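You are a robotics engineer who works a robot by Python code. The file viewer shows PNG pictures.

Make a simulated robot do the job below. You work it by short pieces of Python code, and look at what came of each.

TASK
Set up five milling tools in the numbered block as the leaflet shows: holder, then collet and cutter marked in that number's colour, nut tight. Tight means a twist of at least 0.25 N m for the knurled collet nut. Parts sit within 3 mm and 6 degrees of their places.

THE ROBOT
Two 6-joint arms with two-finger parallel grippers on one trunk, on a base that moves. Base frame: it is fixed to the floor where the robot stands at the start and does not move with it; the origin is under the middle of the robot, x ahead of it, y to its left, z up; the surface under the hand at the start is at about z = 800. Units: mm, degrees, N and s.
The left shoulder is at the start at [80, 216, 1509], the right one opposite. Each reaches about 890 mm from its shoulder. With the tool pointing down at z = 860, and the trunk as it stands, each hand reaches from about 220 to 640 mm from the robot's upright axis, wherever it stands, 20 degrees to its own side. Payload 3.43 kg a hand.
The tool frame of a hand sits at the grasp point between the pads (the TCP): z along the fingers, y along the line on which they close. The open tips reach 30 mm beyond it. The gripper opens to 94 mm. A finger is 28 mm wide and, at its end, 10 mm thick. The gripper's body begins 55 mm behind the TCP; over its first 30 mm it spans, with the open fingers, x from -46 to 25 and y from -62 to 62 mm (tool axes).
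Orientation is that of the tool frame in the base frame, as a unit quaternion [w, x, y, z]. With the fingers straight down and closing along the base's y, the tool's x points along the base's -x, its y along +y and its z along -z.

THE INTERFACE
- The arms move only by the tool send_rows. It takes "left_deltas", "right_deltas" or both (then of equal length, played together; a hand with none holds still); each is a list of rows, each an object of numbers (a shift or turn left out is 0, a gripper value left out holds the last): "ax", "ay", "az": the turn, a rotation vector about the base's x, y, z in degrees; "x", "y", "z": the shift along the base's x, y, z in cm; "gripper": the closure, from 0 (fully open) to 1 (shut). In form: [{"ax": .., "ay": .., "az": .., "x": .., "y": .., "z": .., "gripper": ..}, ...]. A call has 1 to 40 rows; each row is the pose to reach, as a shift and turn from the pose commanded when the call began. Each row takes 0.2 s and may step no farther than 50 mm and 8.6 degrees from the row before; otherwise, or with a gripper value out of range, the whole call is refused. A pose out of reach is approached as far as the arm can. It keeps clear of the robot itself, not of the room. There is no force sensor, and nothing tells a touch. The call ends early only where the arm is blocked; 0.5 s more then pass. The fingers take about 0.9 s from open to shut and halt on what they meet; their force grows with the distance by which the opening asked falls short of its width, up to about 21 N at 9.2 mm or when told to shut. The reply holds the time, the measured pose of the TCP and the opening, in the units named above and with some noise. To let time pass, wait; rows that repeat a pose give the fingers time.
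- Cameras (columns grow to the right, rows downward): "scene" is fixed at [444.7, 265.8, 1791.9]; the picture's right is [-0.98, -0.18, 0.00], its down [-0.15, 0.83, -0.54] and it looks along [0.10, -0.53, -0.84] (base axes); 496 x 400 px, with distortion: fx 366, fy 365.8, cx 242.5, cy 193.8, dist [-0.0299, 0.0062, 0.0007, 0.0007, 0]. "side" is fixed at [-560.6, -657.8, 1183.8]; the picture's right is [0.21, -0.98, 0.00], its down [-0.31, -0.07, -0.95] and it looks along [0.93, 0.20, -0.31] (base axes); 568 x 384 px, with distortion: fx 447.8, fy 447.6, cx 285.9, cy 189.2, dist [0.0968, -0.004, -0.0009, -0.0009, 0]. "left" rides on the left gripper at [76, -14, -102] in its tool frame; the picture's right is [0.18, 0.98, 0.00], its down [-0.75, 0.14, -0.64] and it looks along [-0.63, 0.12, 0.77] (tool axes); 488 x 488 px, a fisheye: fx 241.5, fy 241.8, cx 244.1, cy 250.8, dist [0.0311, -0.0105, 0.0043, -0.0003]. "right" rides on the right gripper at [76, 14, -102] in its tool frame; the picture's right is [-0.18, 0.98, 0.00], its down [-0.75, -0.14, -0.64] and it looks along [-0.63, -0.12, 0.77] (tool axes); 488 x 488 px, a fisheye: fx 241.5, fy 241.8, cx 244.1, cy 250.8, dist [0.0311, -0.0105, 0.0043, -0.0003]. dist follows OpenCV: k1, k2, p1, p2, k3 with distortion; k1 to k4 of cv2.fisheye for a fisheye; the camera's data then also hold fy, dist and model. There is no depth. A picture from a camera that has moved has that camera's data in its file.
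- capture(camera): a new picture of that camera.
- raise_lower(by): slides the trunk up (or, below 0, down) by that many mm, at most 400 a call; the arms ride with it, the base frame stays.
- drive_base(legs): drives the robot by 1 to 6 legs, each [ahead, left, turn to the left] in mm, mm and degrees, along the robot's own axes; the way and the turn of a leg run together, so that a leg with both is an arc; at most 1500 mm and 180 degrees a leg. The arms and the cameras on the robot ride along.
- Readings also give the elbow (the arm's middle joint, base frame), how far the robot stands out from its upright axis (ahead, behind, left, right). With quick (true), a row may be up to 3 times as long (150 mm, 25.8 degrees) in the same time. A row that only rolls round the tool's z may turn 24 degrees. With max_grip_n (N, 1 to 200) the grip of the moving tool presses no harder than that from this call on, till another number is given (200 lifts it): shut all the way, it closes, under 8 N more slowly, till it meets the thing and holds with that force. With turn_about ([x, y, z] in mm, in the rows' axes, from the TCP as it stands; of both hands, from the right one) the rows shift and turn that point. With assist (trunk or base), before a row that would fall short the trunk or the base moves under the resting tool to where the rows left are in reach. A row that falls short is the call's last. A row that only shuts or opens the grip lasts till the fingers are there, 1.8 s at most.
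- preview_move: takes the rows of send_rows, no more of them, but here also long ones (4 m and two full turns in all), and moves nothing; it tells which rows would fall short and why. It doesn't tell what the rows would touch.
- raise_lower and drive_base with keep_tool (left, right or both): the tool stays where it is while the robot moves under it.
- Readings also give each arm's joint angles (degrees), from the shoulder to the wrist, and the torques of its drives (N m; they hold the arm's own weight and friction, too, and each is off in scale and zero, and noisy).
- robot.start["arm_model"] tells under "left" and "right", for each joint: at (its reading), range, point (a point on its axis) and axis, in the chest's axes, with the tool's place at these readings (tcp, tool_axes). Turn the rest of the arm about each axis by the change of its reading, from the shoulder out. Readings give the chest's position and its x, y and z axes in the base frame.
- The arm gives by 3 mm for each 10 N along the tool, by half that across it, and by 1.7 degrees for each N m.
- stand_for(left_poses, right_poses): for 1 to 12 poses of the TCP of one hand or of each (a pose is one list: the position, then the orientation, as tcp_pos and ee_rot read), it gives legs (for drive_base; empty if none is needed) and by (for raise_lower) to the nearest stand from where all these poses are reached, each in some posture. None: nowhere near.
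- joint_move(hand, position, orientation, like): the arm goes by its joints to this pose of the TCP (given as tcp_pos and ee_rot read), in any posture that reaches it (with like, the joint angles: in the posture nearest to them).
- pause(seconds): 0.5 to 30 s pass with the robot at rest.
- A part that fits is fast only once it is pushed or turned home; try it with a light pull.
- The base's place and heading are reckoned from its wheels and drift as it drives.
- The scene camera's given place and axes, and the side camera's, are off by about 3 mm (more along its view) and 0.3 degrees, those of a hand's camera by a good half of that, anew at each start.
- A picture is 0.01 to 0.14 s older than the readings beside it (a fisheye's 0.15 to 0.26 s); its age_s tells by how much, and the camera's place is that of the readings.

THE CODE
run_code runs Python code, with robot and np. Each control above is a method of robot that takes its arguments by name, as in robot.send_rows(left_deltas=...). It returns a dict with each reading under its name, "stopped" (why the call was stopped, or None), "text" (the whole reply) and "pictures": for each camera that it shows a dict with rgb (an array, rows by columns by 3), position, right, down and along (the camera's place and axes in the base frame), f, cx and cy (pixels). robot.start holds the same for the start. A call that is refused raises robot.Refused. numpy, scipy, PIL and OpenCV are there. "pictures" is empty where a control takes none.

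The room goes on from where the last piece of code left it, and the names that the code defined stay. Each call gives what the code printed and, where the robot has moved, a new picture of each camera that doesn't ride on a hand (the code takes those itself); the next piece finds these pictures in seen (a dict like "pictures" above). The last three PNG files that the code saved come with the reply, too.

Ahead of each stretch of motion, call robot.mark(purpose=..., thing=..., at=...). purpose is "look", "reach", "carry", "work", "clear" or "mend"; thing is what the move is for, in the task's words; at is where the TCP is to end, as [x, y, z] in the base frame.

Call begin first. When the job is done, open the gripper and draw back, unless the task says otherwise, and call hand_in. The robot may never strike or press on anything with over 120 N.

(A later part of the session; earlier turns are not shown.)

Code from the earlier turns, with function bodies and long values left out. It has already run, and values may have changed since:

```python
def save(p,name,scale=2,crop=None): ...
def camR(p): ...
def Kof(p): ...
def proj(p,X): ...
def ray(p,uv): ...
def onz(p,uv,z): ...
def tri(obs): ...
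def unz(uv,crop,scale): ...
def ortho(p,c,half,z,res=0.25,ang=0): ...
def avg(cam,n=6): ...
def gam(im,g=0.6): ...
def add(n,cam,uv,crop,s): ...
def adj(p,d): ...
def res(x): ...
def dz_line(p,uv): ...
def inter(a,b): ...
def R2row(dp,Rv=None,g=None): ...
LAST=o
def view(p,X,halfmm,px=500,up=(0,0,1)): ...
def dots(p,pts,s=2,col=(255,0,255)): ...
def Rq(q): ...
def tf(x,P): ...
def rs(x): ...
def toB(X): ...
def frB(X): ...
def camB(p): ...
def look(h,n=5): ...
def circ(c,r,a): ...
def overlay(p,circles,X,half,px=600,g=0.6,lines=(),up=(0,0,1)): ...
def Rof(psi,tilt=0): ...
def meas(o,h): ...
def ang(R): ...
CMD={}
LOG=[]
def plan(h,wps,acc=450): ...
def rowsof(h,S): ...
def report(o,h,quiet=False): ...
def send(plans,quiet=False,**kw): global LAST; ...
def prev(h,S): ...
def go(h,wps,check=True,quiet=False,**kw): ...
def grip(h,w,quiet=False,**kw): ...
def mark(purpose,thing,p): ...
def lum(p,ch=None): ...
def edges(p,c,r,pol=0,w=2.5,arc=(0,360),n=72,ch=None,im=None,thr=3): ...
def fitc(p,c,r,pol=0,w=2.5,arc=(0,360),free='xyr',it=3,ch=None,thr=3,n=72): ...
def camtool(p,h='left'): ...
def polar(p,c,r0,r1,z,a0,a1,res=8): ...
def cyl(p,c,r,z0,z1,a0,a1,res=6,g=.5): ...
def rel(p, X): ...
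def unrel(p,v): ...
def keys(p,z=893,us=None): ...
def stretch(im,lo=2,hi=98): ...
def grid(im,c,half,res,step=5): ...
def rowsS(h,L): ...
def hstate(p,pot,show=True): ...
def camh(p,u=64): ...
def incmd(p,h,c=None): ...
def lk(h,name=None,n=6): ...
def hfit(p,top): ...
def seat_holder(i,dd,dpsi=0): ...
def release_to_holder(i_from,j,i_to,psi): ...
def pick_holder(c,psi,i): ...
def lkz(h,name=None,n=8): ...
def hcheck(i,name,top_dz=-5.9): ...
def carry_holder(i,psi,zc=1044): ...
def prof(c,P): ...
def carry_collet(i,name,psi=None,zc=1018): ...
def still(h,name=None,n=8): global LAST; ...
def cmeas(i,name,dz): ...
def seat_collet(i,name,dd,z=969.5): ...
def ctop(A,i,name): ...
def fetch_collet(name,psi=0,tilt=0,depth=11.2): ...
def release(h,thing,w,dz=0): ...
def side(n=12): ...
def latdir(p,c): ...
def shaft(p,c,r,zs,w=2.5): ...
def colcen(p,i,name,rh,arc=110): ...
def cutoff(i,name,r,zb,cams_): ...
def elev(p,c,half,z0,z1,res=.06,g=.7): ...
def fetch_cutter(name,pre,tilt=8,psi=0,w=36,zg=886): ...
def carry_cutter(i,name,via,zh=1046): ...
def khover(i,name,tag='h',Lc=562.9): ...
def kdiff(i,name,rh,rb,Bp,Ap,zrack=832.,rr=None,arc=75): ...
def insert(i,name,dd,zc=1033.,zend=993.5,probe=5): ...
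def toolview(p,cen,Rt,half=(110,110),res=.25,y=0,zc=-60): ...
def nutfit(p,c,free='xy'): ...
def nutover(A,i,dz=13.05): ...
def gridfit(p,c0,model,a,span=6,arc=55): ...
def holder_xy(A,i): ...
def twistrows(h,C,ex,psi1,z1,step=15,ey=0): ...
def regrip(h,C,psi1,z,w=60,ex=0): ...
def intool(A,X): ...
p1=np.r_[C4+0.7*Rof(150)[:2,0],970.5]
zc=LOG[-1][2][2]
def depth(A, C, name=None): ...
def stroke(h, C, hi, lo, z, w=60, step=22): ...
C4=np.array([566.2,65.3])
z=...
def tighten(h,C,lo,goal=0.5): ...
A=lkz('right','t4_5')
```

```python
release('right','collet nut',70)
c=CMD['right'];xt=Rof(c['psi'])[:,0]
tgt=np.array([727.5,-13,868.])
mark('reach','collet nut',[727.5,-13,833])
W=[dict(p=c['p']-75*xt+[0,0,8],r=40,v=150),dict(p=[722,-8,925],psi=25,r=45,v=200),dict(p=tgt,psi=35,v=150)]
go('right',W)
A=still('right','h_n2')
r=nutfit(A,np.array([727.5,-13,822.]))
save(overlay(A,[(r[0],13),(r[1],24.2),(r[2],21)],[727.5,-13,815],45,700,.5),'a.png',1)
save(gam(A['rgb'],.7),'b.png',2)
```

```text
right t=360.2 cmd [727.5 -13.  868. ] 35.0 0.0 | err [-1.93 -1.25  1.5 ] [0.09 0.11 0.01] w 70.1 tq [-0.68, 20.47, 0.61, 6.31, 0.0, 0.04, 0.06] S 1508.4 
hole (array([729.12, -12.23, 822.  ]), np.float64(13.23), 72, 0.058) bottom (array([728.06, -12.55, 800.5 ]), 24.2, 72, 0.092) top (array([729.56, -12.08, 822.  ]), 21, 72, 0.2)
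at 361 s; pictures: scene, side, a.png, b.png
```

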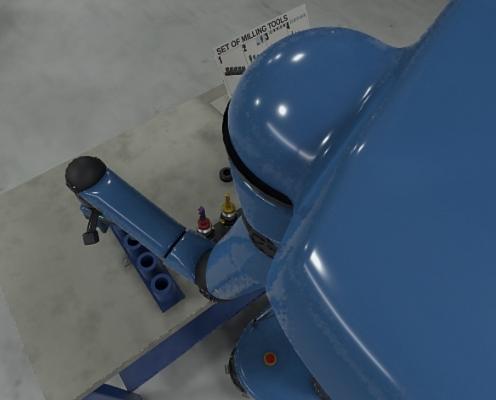

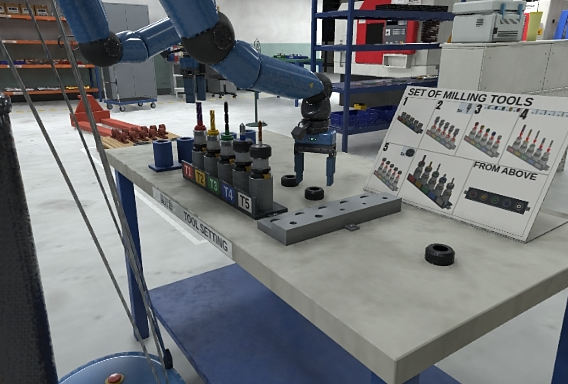

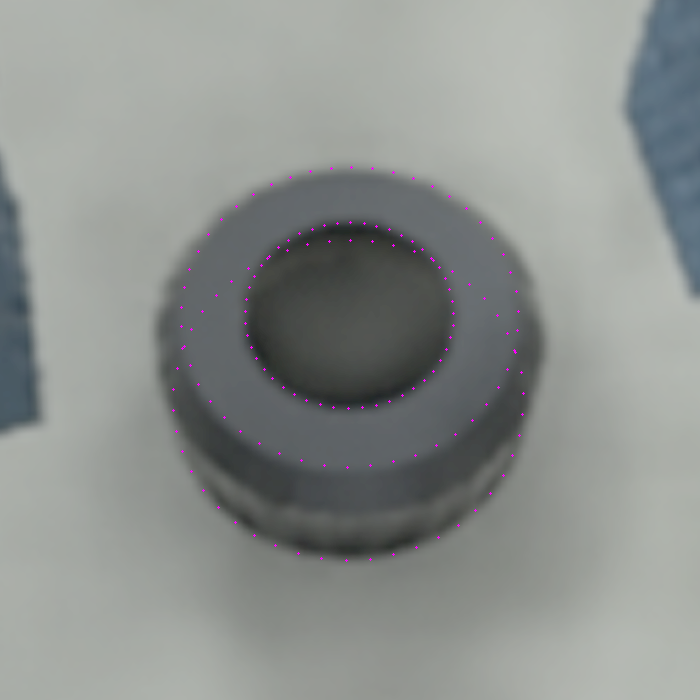

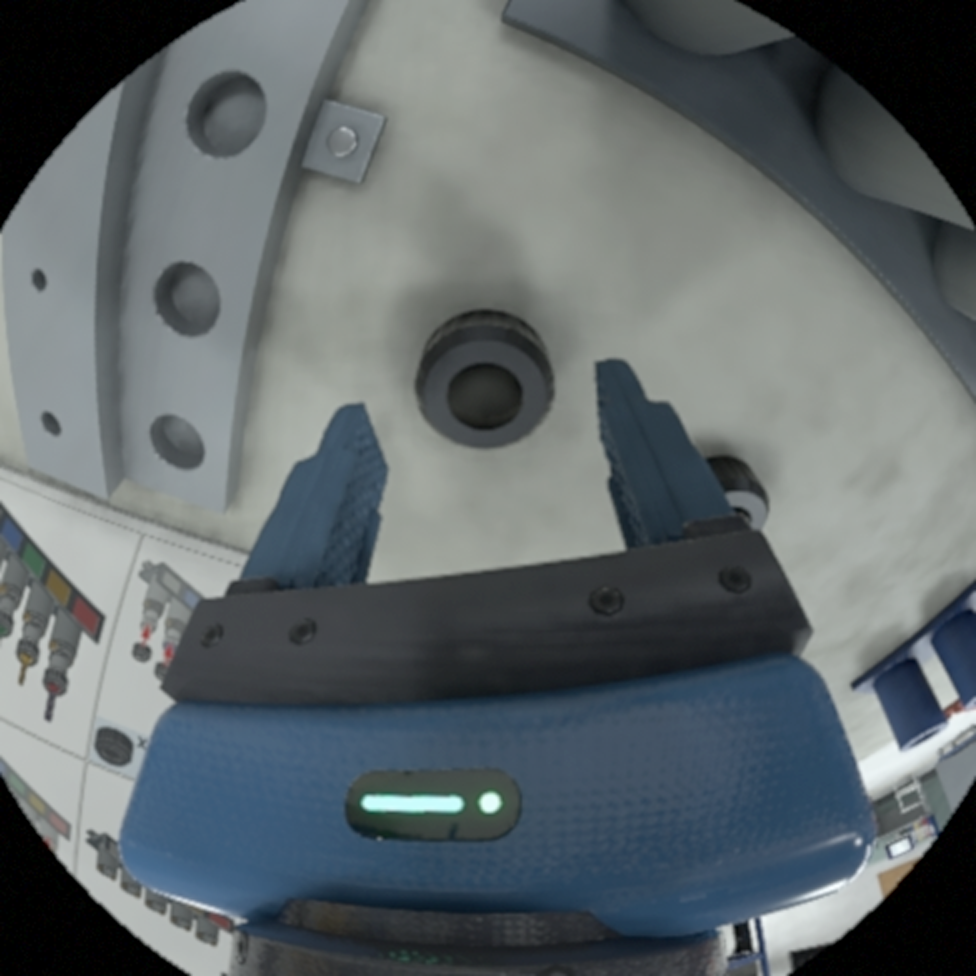

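```python
mark('reach','collet nut',[729.2,-12.2,833])
go('right',[dict(p=[729.2,-12.2,833],w=62,v=80)])
grip('right',0)
A=lk('right','g_n2');r=nutfit(A,np.array([729.2,-12.2,821.6]));print('in tool',[intool(A,x) for x in r])
ex=-intool(A,r[0])[0]
assert 47<LAST['right_gripper_width']<50.5 and abs(ex)<2.5
C2=np.array([566.2,225.0]);P2=C2+ex*Rof(130)[:2,0]
mark('carry','collet nut',[*P2,970.5])
W=[dict(z=890,r=35,v=150),dict(p=[700,100,1000],psi=80,r=80,v=200),dict(p=[640,222,1048],psi=125,r=45,v=180),dict(p=[*P2,1048],psi=130,v=120,r=6),dict(z=987,v=90)]
S=plan('right',W);print('min dist to T3',np.min(np.hypot(S[:,0]-566.5,S[:,1]-145)));print(S[:,:4].round(0)[8:])
go('right',W)
A=still('right','o_t2')
xy=holder_xy(A,2)
n_,t_=nutover(A,2,dz=11.8)
print(intool(A,t_))
save(gam(A['rgb'],.7),'a.png',2)
```

```text
right t=361.9 cmd [729.2 -12.2 833. ] 35.0 0.0 | err [-0.91 -0.85  0.6 ] [-0.02 -0.01  0.11] w 62.5 tq [-0.51, 22.9, 0.63, 5.81, 0.01, 0.02, 0.09] S 1508.4 
right t=363.1 cmd [729.2 -12.2 833. ] 35.0 0.0 | err [-0.76 -0.71  0.5 ] [-0.13 -0.13  0.22] w 49.5 tq [0.16, 23.69, 0.76, 6.08, 0.02, -0.05, 0.01] S 1508.4 
hole (array([728.8 , -12.72, 821.6 ]), np.float64(13.21), 72, 0.057) bottom (array([727.89, -13.15, 800.1 ]), 24.2, 66, 0.124) top (array([728.83, -12.66, 821.6 ]), 21, 72, 0.085)
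in tool [array([ 0.63, -0.2 , 11.4 ]), array([ 1.62, -0.02, 32.9 ]), array([ 0.57, -0.17, 11.4 ])]
min dist to T3 80.42500226200382
[[ 698.   99.  993.   79.]
 [ 691.  118. 1005.   86.]
 [ 682.  137. 1014.   93.]
 [ 673.  155. 1022.  100.]
 [ 664.  174. 1029.  107.]
 [ 654.  193. 1036.  114.]
 [ 646.  208. 1042.  120.]
 [ 628.  220. 1047.  125.]
 [ 603.  224. 1048.  127.]
 [ 579.  225. 1048.  129.]
 [ 567.  225. 1046.  130.]
 [ 566.  225. 1033.  130.]
 [ 566.  225. 1015.  130.]
 [ 566.  225.  997.  130.]
 [ 566.  225.  987.  130.]]
right t=368.2 cmd [565.8  225.48 987.  ] 130.0 0.0 | err [-0.93 -1.01  1.  ] [-0.09 -0.08 -0.08] w 49.5 tq [0.5, 18.69, 0.8, 7.76, -0.02, 0.05, -0.02] S 1508.4 
holder [566.   225.25] 1.34 each [566.77 226.36 566.11 225.29 565.89 225.86]
nose (array([566.7 , 226.31, 928.5 ]), 19.8, 59, 0.08) body (array([566.07, 225.3 , 901.5 ]), 18.3, 72, 0.154) 
nut top (array([566.28, 225.27, 976.03]), 21, 58, 0.117) hole (array([566.14, 226.34, 976.03]), 13.15, 39, 0.192) bottom (array([565.87, 225.33, 954.53]), 24.2, 58, 0.092)
[ 0.47 -0.23 11.8 ]
at 369 s; pictures: scene, side, b.png, a.png
```

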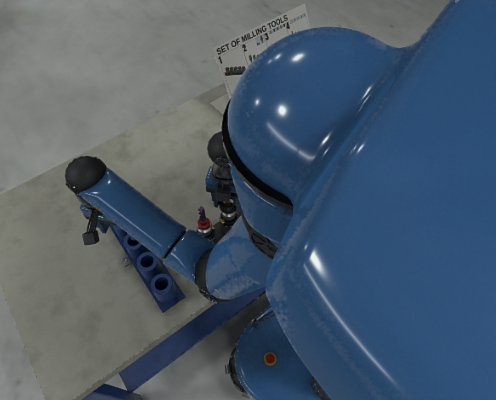

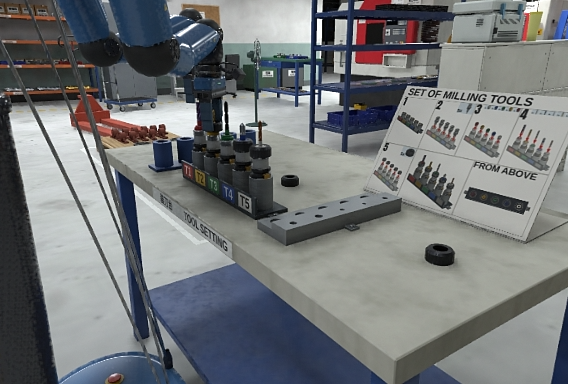

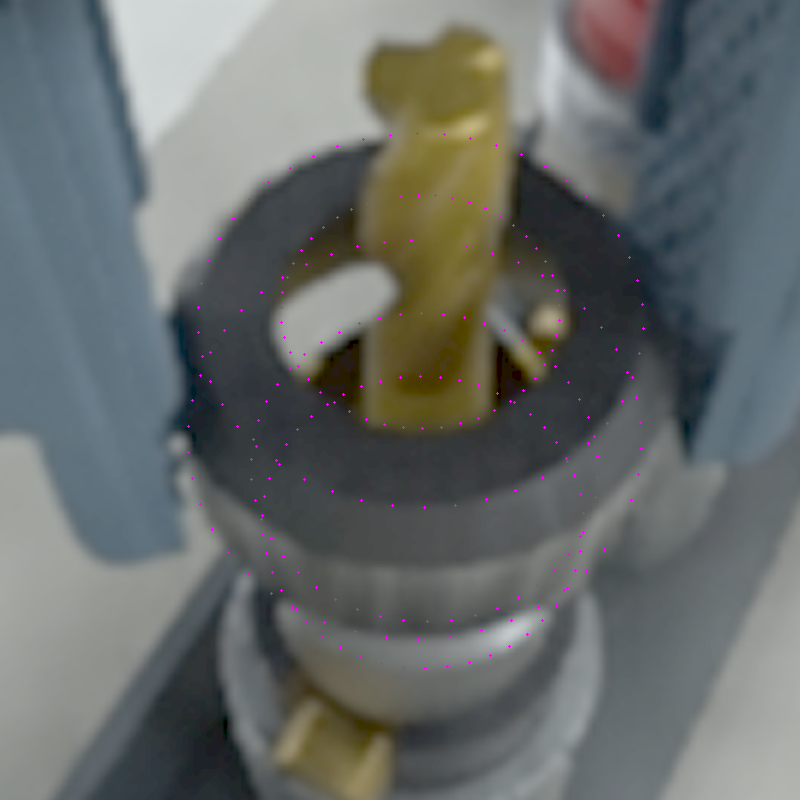

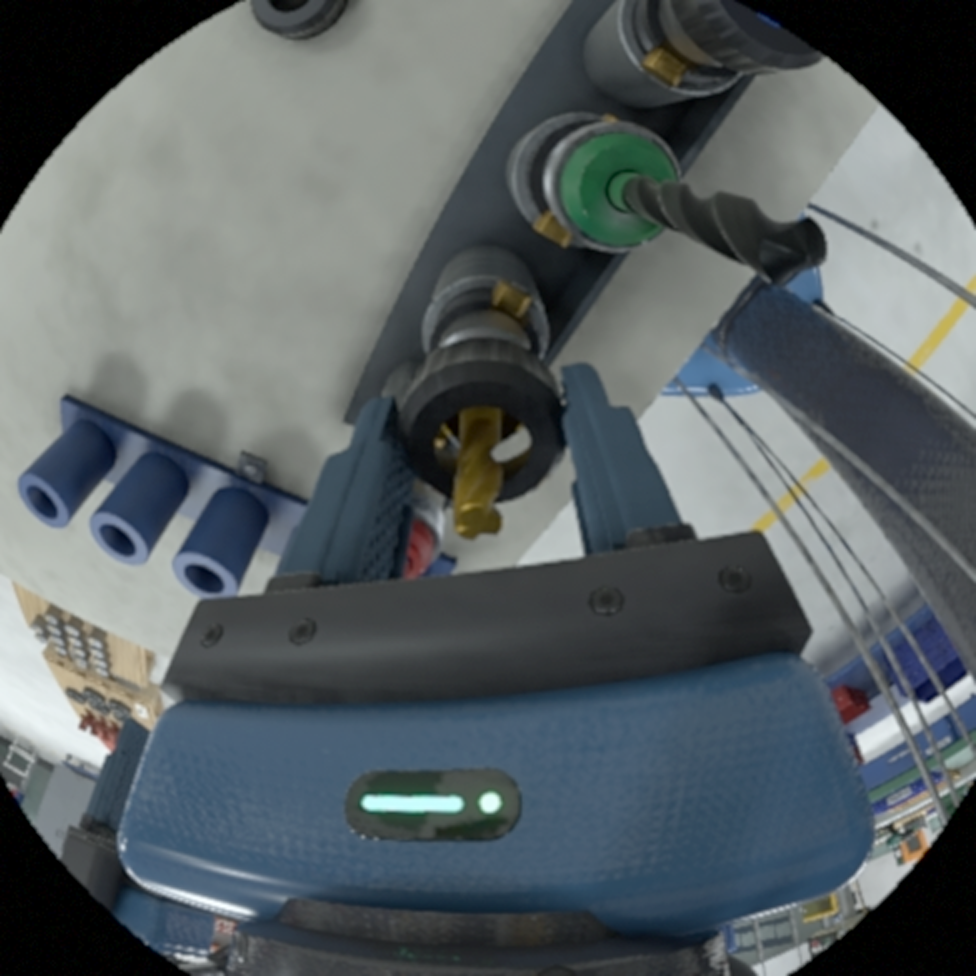

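```python
C2=np.array([566.3,225.6]);ex=-.5
p1=np.r_[C2+ex*Rof(130)[:2,0],970.5]
mark('carry','collet nut',p1)
o=go('right',[dict(p=p1,v=30)]);print(LOG[-1][2])
zc=LOG[-1][2][2]
if zc<975.3:
    mark('work','collet nut',[*C2,969.6])
    o=send({'right':twistrows('right',C2,ex,-120,969.6,20)});print(o['right_joint angles'],LOG[-1][2])
A=lkz('right','t2_1');depth(A,C2)
save(gam(view(A,[*C2,957],35,700)['rgb'],.6),'a.png',1)
```

```text
right t=369.6 cmd [565.98 225.98 970.5 ] 130.0 0.0 | err [-1.26 -1.94  3.2 ] [-0.09 -0.08  0.08] w 49.5 tq [0.25, 16.49, 0.72, 6.07, -0.11, -0.04, 0.01] S 1508.5 
[564.72 224.04 973.7 ]
right t=372.8 cmd [566.05 225.17 969.6 ] -120.0 0.0 | err [-2.1  -3.37  2.7 ] [0.27 0.02 0.11] w 49.5 tq [-0.61, 18.37, 0.66, 6.07, -0.04, 0.38, 0.08] S 1508.2 
[-44.0, 12.6, 0.0, 86.6, -0.1, -99.2, 165.4] [563.95 221.8  972.3 ]
top (array([565.95, 225.41, 960.5 ]), 21, 60, 0.105) near rim (array([566.26, 225.77, 960.5 ]), 13.15, 72, 0.108) far face (array([566.41, 225.68, 955.  ]), 13.15, 45, 0.099) -> nut top z 960.55
at 373 s; pictures: scene, side, a.png
```

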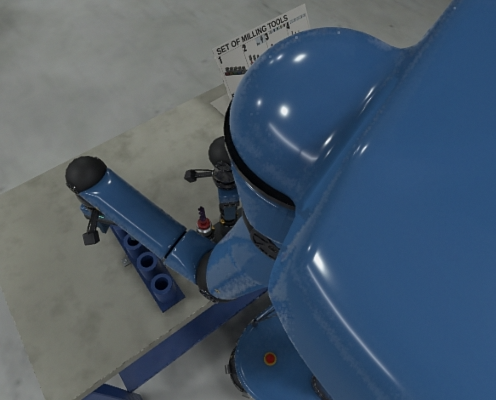

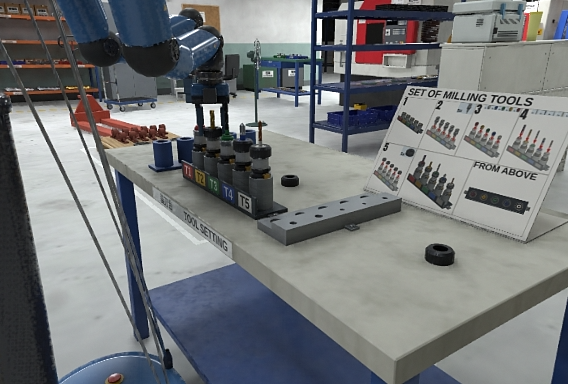

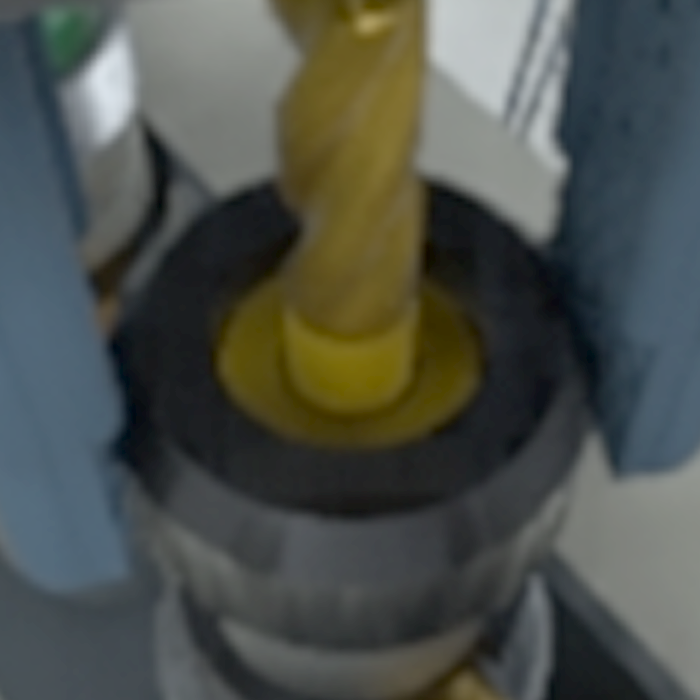

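```python
C2=np.array([566.0,225.2]);z=971.0;ok=True
for k in range(3):
    o=stroke('right',C2,210,-120,z);z-=330/360*1.5
    if o['right_joint torques'][6]>0.2: ok=False;break
if ok:
    o=stroke('right',C2,210,0,z)
tighten('right',C2,-120)
A=lkz('right','t2_5');depth(A,C2)
save(gam(view(A,[*C2,957],35,700)['rgb'],.6),'a.png',1)
save(gam(A['rgb'],.7),'b.png',2)
```

```text
right t=381.5 cmd [566.   225.2  969.62] -120.0 0.0 | err [-2.3  -2.26  1.17] [ 0.02 -0.1   0.13] w 49.7 tq [0.33, 20.13, 0.74, 8.15, -0.12, 0.15, 0.12] S 1508.3 
  J7 165.6 torque 0.12 z 970.8
right t=390.0 cmd [566.   225.2  968.25] -120.0 0.0 | err [-1.47 -0.09 -0.25] [-0.21 -0.34  0.05] w 49.7 tq [0.29, 16.2, 0.63, 7.06, -0.43, -0.17, 0.1] S 1508.3 
  J7 166.0 torque 0.1 z 968.0
right t=398.2 cmd [566.   225.2  966.88] -120.0 0.0 | err [ 0.42 -0.92  1.33] [0.27 0.13 0.1 ] w 49.7 tq [0.84, 17.8, 0.61, 6.42, 0.06, -0.17, 0.0] S 1508.3 
  J7 165.7 torque 0.0 z 968.2
right t=405.9 cmd [566.  225.2 966. ] 0.0 0.0 | err [ 0.26 -1.76  1.1 ] [ 0.19 -0.04  0.11] w 48.2 tq [-1.12, 16.24, 0.64, 6.27, 0.54, -0.32, 0.05] S 1508.3 
  J7 45.5 torque 0.05 z 967.1
right t=407.1 cmd [566.   225.2  965.88] -30.0 0.0 | err [-0.04 -2.18  1.12] [ 0.56 -0.02 -0.16] w 48.2 tq [-1.02, 15.16, 0.61, 6.58, 0.57, -0.35, 0.49] S 1508.3 
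right t=407.6 cmd [566.   225.2  965.85] -36.1 0.0 | err [-0.59 -1.6   0.35] [ 0.68  0.07 -0.09] w 48.2 tq [-0.94, 16.42, 0.68, 6.86, 0.63, -0.15, 0.55] S 1508.3 
tight 0.55 extra 36.08695652173914
top (array([566.15, 224.81, 954.25]), 21, 55, 0.12) near rim (array([565.69, 225.22, 954.25]), 13.15, 72, 0.005) far face (array([565.27, 225.64, 955.  ]), 13.15, 47, 0.075) -> nut top z 955.15
at 408 s; pictures: scene, side, a.png, b.png
```

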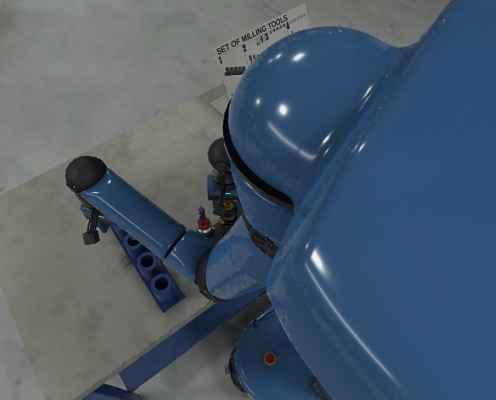

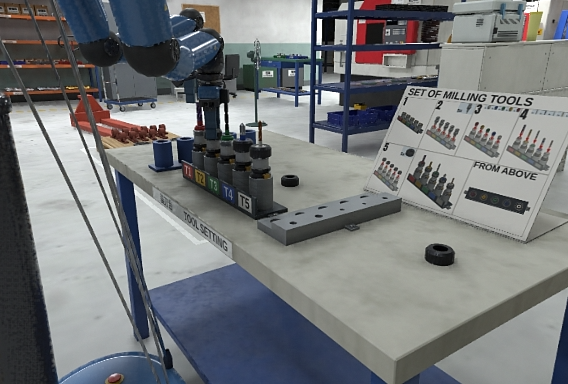

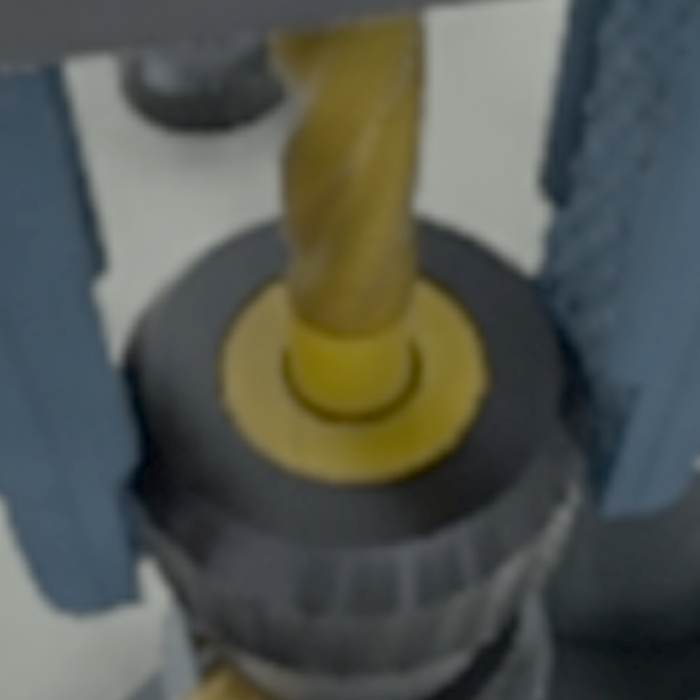

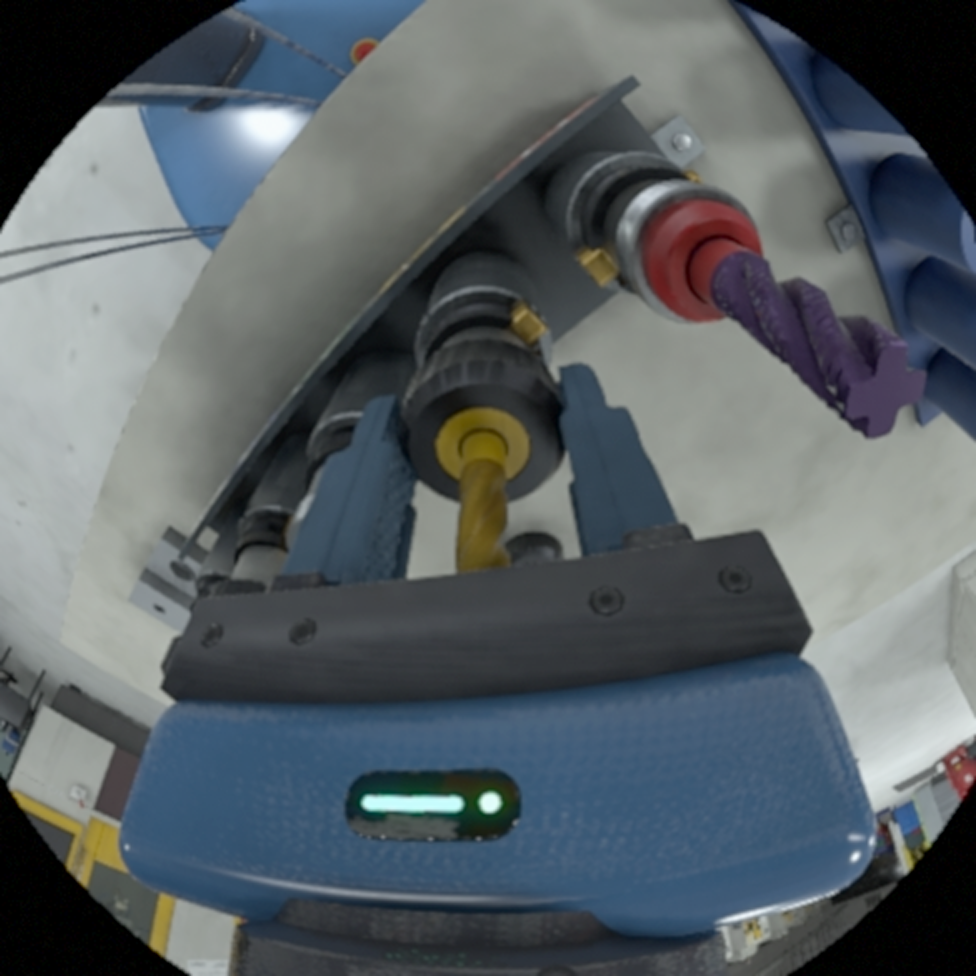

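```python
def tcp_for(T,psi,tilt,off): return np.array(T,float)-Rof(psi,tilt)@np.array([off[0],off[2] if len(off)>2 else 0,off[1]])
T1n=np.array([741.3,112.3,822.]);off1=(-1.5,13.0)
pg=tcp_for(T1n,22,8,off1);print(pg)
c=CMD['right']
W=[dict(dp=[3,0,22],psi=-5,r=14,v=150),dict(p=[665,218,992],psi=8,tilt=2,r=45,v=170),dict(p=pg+[-3,15,95],psi=20,tilt=8,r=45,v=200),dict(p=pg+[0,0,35],psi=22,v=150)]
keep=dict(c);CMD['right']=dict(c,w=66);S=plan('right',W+[dict(p=pg)]);CMD['right']=keep
print(S.round(0));t=prev('right',S);print(t)
assert 'every row is in reach' in t
release('right','collet nut',66)
mark('reach','collet nut',pg)
go('right',W)
A=still('right','h_n1')
r=nutfit(A,T1n)
save(overlay(A,[(r[0],13),(r[1],24.2),(r[2],21)],T1n-[0,0,7],45,700,.5),'a.png',1)
save(gam(A['rgb'],.7),'b.png',2)
```

```text
[738.25 111.07 834.66]
[[566. 225. 967. -34.   0.  66.]
 [567. 225. 971. -30.   0.  66.]
 [567. 225. 974. -24.   0.  66.]
 [568. 225. 978. -18.   0.  66.]
 [568. 225. 982. -13.   0.  66.]
 [569. 225. 986.  -8.   0.  66.]
 [573. 225. 988.  -5.   0.  66.]
 [588. 224. 989.  -2.   0.  66.]
 [617. 222. 990.   1.   1.  66.]
 [645. 217. 989.   5.   2.  66.]
 [669. 206. 983.   9.   3.  66.]
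 [688. 188. 972.  12.   4.  66.]
 [706. 164. 956.  15.   5.  66.]
 [721. 144. 942.  18.   7.  66.]
 [731. 130. 926.  19.   8.  66.]
 [736. 120. 906.  21.   8.  66.]
 [737. 115. 885.  21.   8.  66.]
 [738. 112. 864.  22.   8.  66.]
 [738. 111. 844.  22.   8.  66.]
 [738. 111. 835.  22.   8.  66.]]
every row is in reach
right t=412.8 cmd [738.25 111.07 869.66] 22.0 8.0 | err [-1.29 -0.98  1.54] [-0.03 -0.26 -0.16] w 66.4 tq [0.54, 23.42, 0.75, 6.47, -0.03, 0.11, 0.02] S 1508.3 
hole (array([740.65, 113.09, 822.  ]), np.float64(13.04), 72, 0.055) bottom (array([739.72, 112.85, 800.5 ]), 24.2, 72, 0.117) top (array([740.71, 112.94, 822.  ]), 21, 72, 0.12)
at 413 s; pictures: scene, side, a.png, b.png
```

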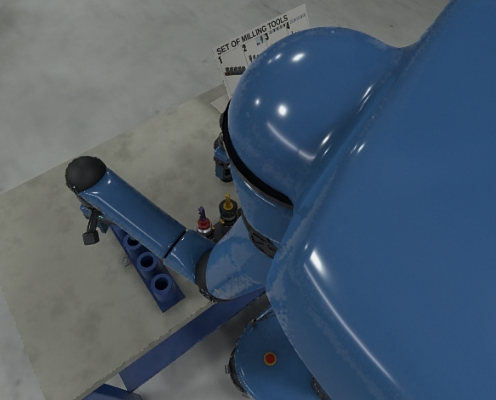

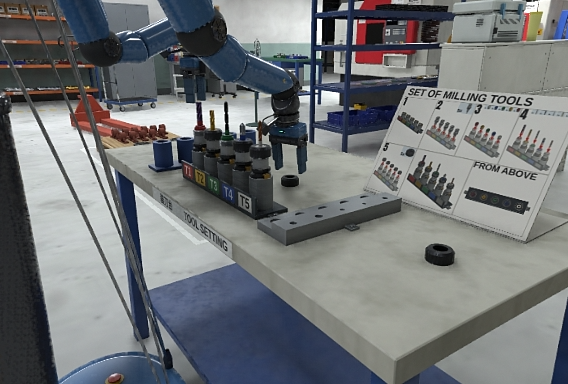

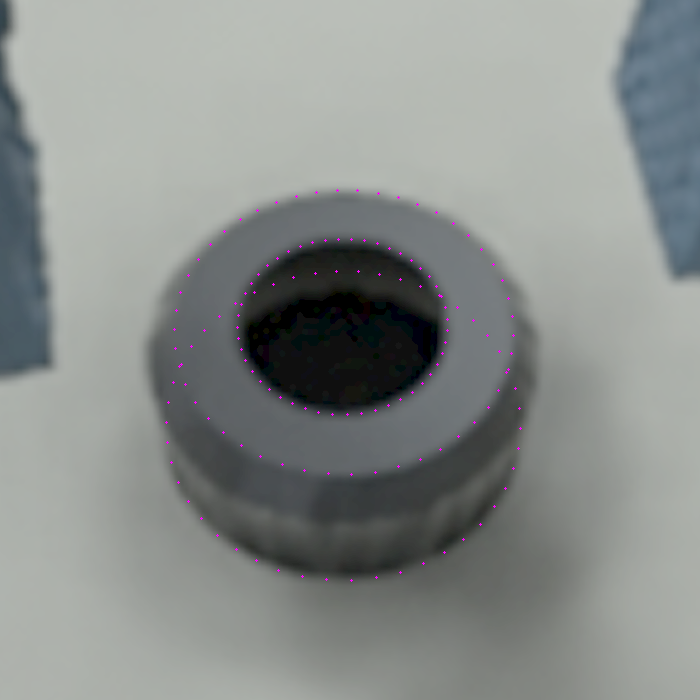

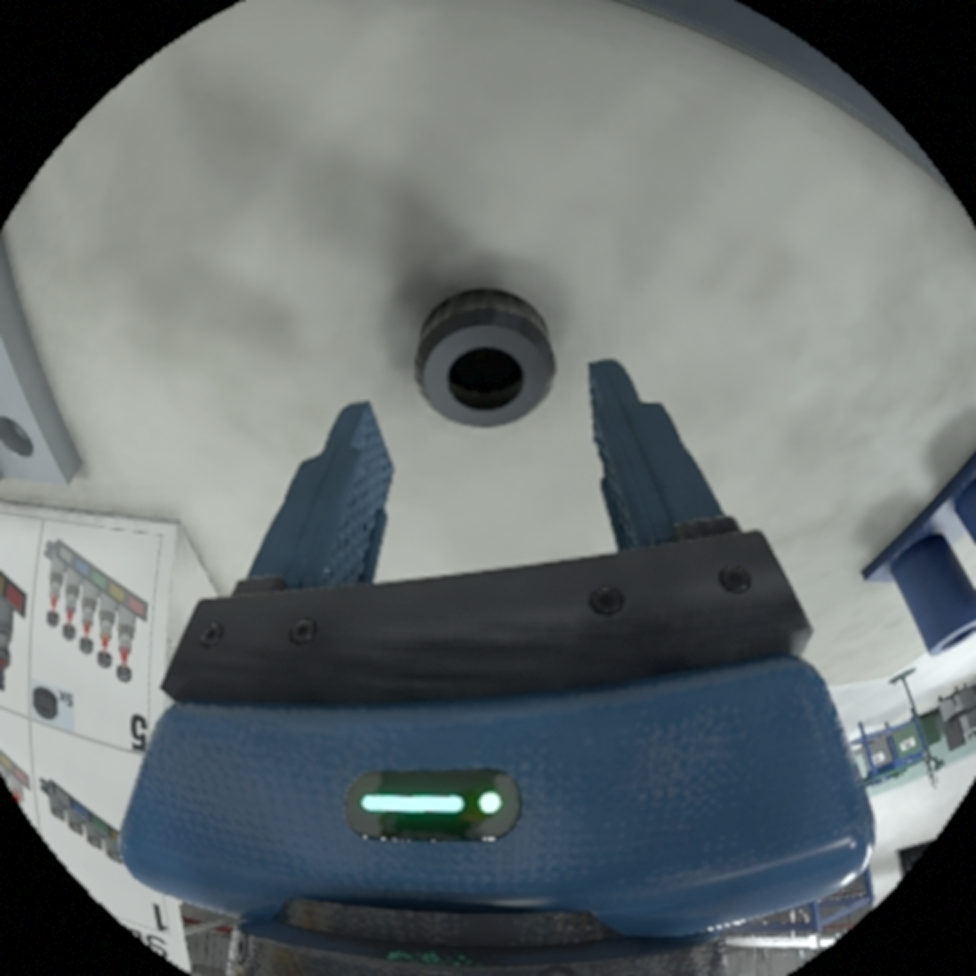

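```python
T1n=np.array([740.6,113.0,822.]);pg=tcp_for(T1n,22,8,off1)-[0,0,.5]
mark('reach','collet nut',pg)
go('right',[dict(p=pg,w=62,v=80)])
grip('right',0)
A=lk('right','g_n1');zt=A['cmd']['p'][2]-12.9
r=nutfit(A,np.array([740.6,113,zt]));print('in tool',[intool(A,x) for x in r])
print(prev('right',rowsS('right',[dict(p=tcp_for([566.3,305.3,961],ps,8,off1),psi=ps) for ps in list(range(60,171,20))+list(range(160,-101,-20))])))
print(prev('right',rowsS('right',[dict(p=[566.3,305.3,970],psi=ps,tilt=0) for ps in list(range(60,221,20))+list(range(200,-119,-20))+[-116]])))
```

```text
right t=414.3 cmd [737.55 111.77 834.16] 22.0 8.0 | err [-0.11  0.43  0.84] [-0.03 -0.17 -0.03] w 62.3 tq [0.56, 23.34, 0.75, 5.75, 0.11, 0.03, -0.01] S 1508.3 
right t=415.6 cmd [737.55 111.77 834.16] 22.0 8.0 | err [-0.19  0.08  0.34] [-0.03 -0.17 -0.03] w 49.0 tq [0.15, 23.54, 0.82, 5.34, 0.24, 0.08, -0.04] S 1508.3 
hole (array([740.42, 112.71, 821.26]), np.float64(13.15), 72, 0.05) bottom (array([739.25, 112.3 , 799.76]), 24.2, 70, 0.105) top (array([740.28, 112.61, 821.26]), 21, 72, 0.091)
in tool [array([-1.2, -0.2, 13.2]), array([ 3.02, -0.14, 34.31]), array([-1.03, -0.24, 13.17])]
every row is in reach
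right hand would fall short: row 9, 10 (row 9: joint 6 at its end (1 is at the shoulder); short by 1.0 mm and 20.0 degrees; another posture of the arm reaches the last pose; with assist the robot looks for a place from which the rows are in reach)
at 416 s; pictures: scene, side
```

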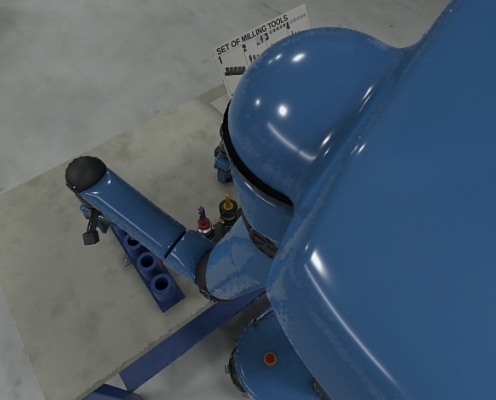

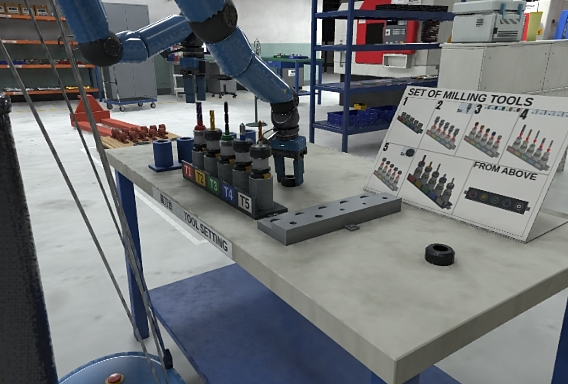

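```python
off1=(-1.15,13.2)
C1=np.array([566.2,305.5]);P1=lambda z,ps=130: tcp_for([*C1,z],ps,8,off1)
mark('carry','collet nut',P1(958))
W=[dict(z=895,r=35,v=150),dict(p=[705,205,1005],psi=75,r=80,v=200),dict(p=[640,300,1060],psi=122,r=45,v=180),dict(p=P1(1047),psi=130,v=120,r=6),dict(p=P1(975.2),v=90)]
S=plan('right',W);print(S[:,:4].round(0)[8:])
go('right',W)
A=still('right','o_t1')
xy=holder_xy(A,1)
n_,t_=nutover(A,1,dz=12.9)
print(intool(A,t_))
save(gam(A['rgb'],.7),'a.png',2)
```

```text
[[ 712.  185.  981.   64.]
 [ 706.  198.  994.   71.]
 [ 699.  211. 1006.   78.]
 [ 691.  224. 1016.   85.]
 [ 683.  238. 1024.   91.]
 [ 673.  251. 1032.   98.]
 [ 664.  265. 1040.  105.]
 [ 655.  278. 1047.  111.]
 [ 647.  289. 1054.  117.]
 [ 633.  297. 1058.  121.]
 [ 609.  301. 1060.  125.]
 [ 586.  302. 1060.  128.]
 [ 571.  303. 1059.  130.]
 [ 568.  303. 1050.  130.]
 [ 568.  303. 1032.  130.]
 [ 568.  303. 1015.  130.]
 [ 568.  303.  997.  130.]
 [ 568.  303.  988.  130.]]
right t=421.2 cmd [568.11 303.22 988.11] 130.0 8.0 | err [ 0.61 -0.7  -0.01] [-0.12  0.28 -0.23] w 49.0 tq [-0.16, 22.23, 0.61, 7.78, 0.2, 0.0, 0.04] S 1508.3 
holder [564.6 305.1] 1.61 each [564.42 305.44 564.41 305.1  564.7  305.31]
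nose (array([564.43, 305.48, 928.5 ]), 19.8, 51, 0.073) body (array([564.37, 305.09, 901.5 ]), 18.3, 72, 0.063) 
nut top (array([566.56, 305.73, 975.04]), 21, 35, 0.101) hole (array([566.6 , 305.56, 975.04]), 13.15, 55, 0.321) bottom (array([566.28, 305.54, 953.54]), 24.2, 72, 0.15)
[-1.1  -0.42 13.18]
at 422 s; pictures: scene, side, b.png, a.png
```

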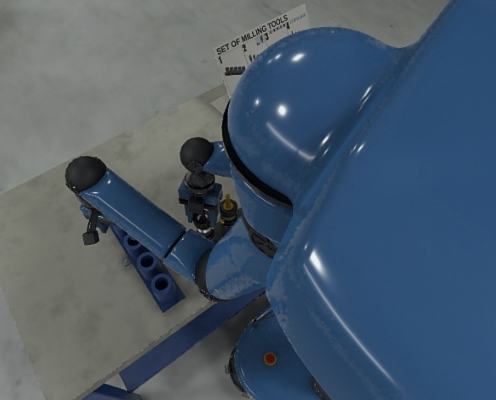

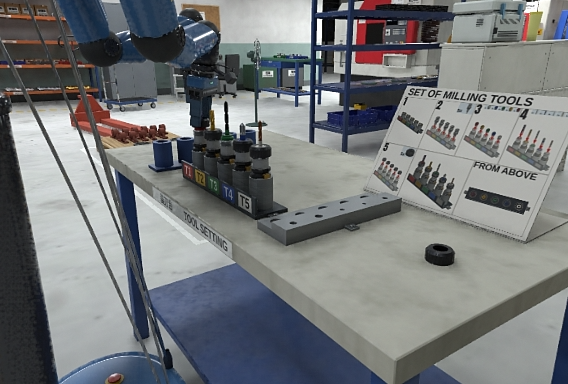

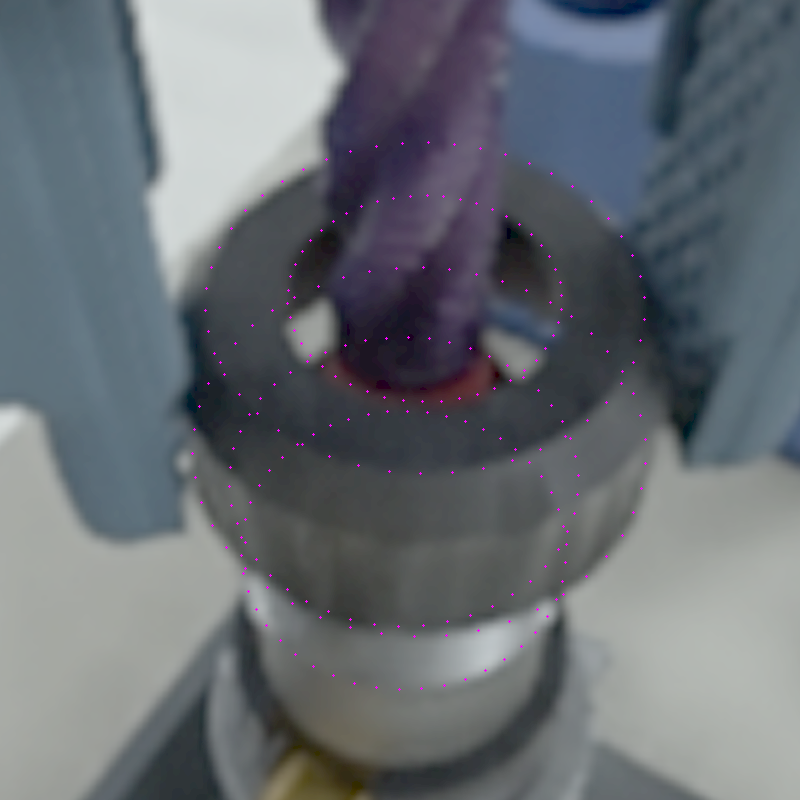

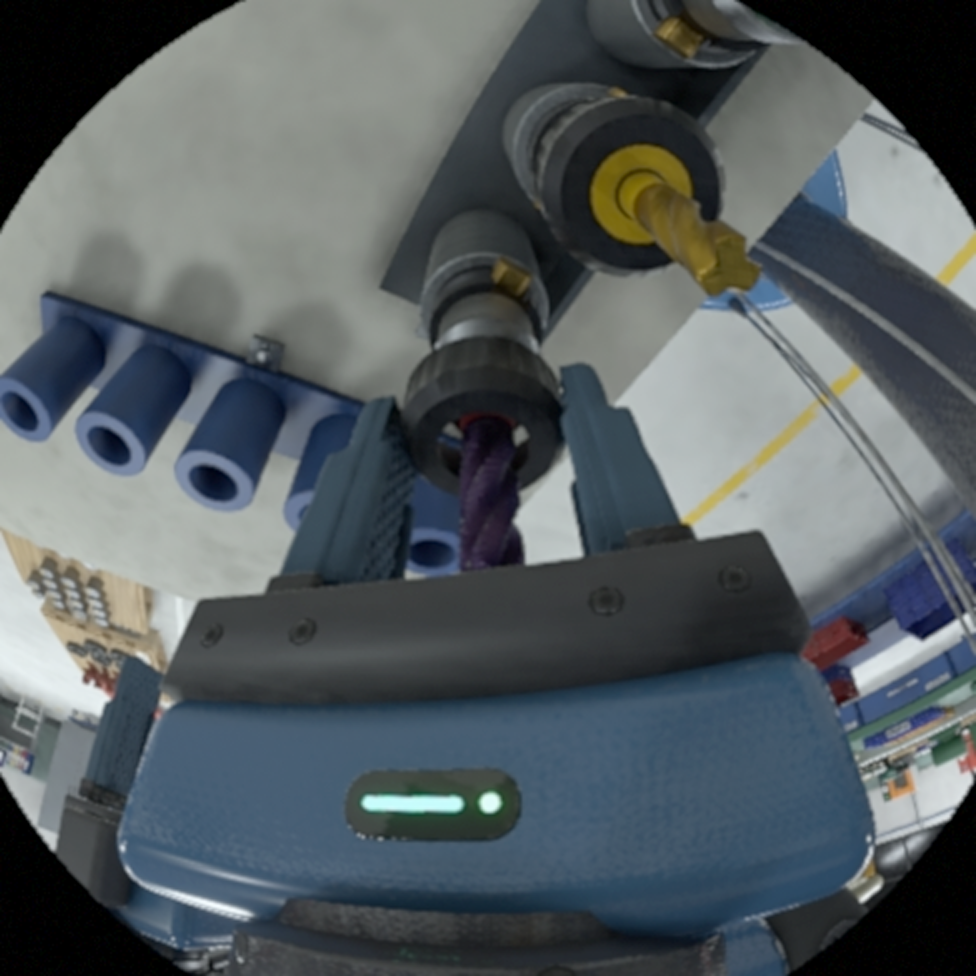

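```python
C1=np.array([564.0,305.2])
go('right',[dict(p=P1(967.5),v=30)])
A=still('right','o_t1b')
xy=holder_xy(A,1)
n_,t_=nutover(A,1,dz=12.9)
print(intool(A,t_))
```

```text
right t=422.4 cmd [565.91 302.92 980.41] 130.0 8.0 | err [-0.15  0.11  0.99] [-0.12  0.28 -0.23] w 49.0 tq [-0.26, 21.9, 0.77, 7.89, 0.24, 0.02, 0.06] S 1508.3 
holder [564.7 304.8] 1.67 each [564.44 304.95 564.51 304.83 564.8  304.99]
nose (array([564.48, 305.  , 928.5 ]), 19.8, 60, 0.074) body (array([564.5 , 304.84, 901.5 ]), 18.3, 72, 0.08) 
nut top (array([567.17, 304.61, 968.31]), 21, 26, 0.344) hole (array([564.08, 304.92, 968.31]), 13.15, 55, 0.383) bottom (array([564.06, 305.28, 946.81]), 24.2, 69, 0.108)
[ 1.31 -2.05 12.84]
at 423 s; pictures: scene, side, b.png
```

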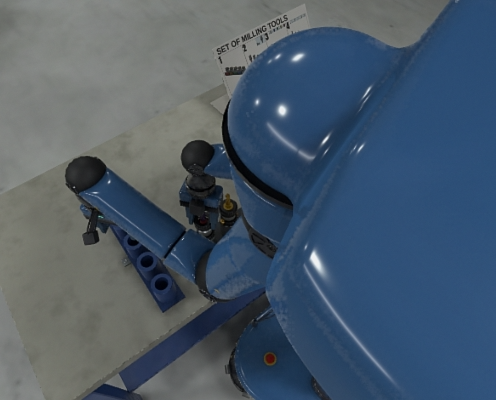

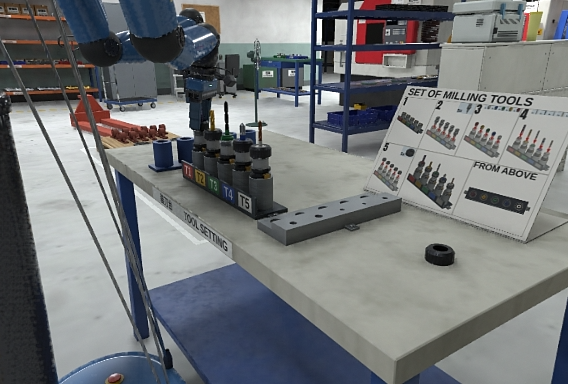

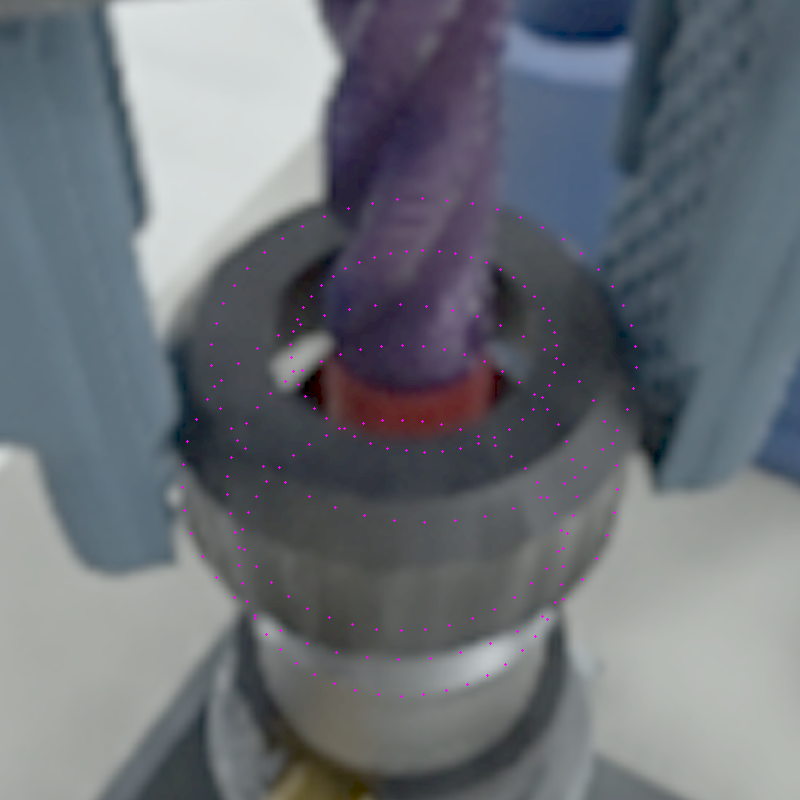

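```python
def leanrows(h,C,off,tilt,psi1,z0,z1,step=8.2):
    c=CMD[h];d=psi1-c['psi'];n=max(1,int(np.ceil(abs(d)/step)));w=np.ones(n+1);w[0]=w[-1]=.5
    t=np.cumsum(w)/w.sum() if n>1 else np.array([1.])
    return np.array([np.r_[tcp_for([*C,z0+(z1-z0)*f],c['psi']+d*f,tilt,off),c['psi']+d*f,tilt,c['w']] for f in t])
C1=np.array([564.35,304.85])
mark('carry','collet nut',P1(958.2))
o=go('right',[dict(p=P1(958.2),v=25)]);zn=LOG[-1][2][2]-12.9;print('nut top',zn)
if zn<963:
    S=leanrows('right',C1,off1,8,-90,958.2,957.4)
    t=prev('right',S);print(t)
    mark('work','collet nut',S[-1][:3])
    o=send({'right':S});print(o['right_joint angles'],LOG[-1][2][2]-12.9)
A=lkz('right','t1_1')
save(gam(view(A,[*C1,957],35,700)['rgb'],.6),'a.png',1)
save(gam(A['rgb'],.7),'b.png',2)
```

```text
right t=423.7 cmd [566.26 302.57 971.11] 130.0 8.0 | err [-1.29  0.13  3.29] [-0.12  0.2  -0.15] w 49.0 tq [0.01, 19.26, 0.8, 5.29, 0.2, 0.01, -0.03] S 1508.9 
nut top 961.5
right hand would fall short: row 23, 24, 25, 26, 27, 28 (row 23: joint 6 at its end (1 is at the shoulder); short by 1.0 mm and 82.0 degrees; another posture of the arm reaches the last pose; with assist the robot looks for a place from which the rows are in reach)
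right t=429.5 cmd [564.35 307.83 970.31] -90.0 8.0 | err [ 0.04 -0.73  3.09] [0.49 0.06 0.12] w 48.8 tq [-1.37, 20.54, 0.73, 5.84, 0.82, 0.28, 0.11] S 1508.6 
[-52.7, 27.8, 0.0, 63.6, -4.8, -98.0, 143.6] 960.5
at 430 s; pictures: scene, side, a.png, b.png
```

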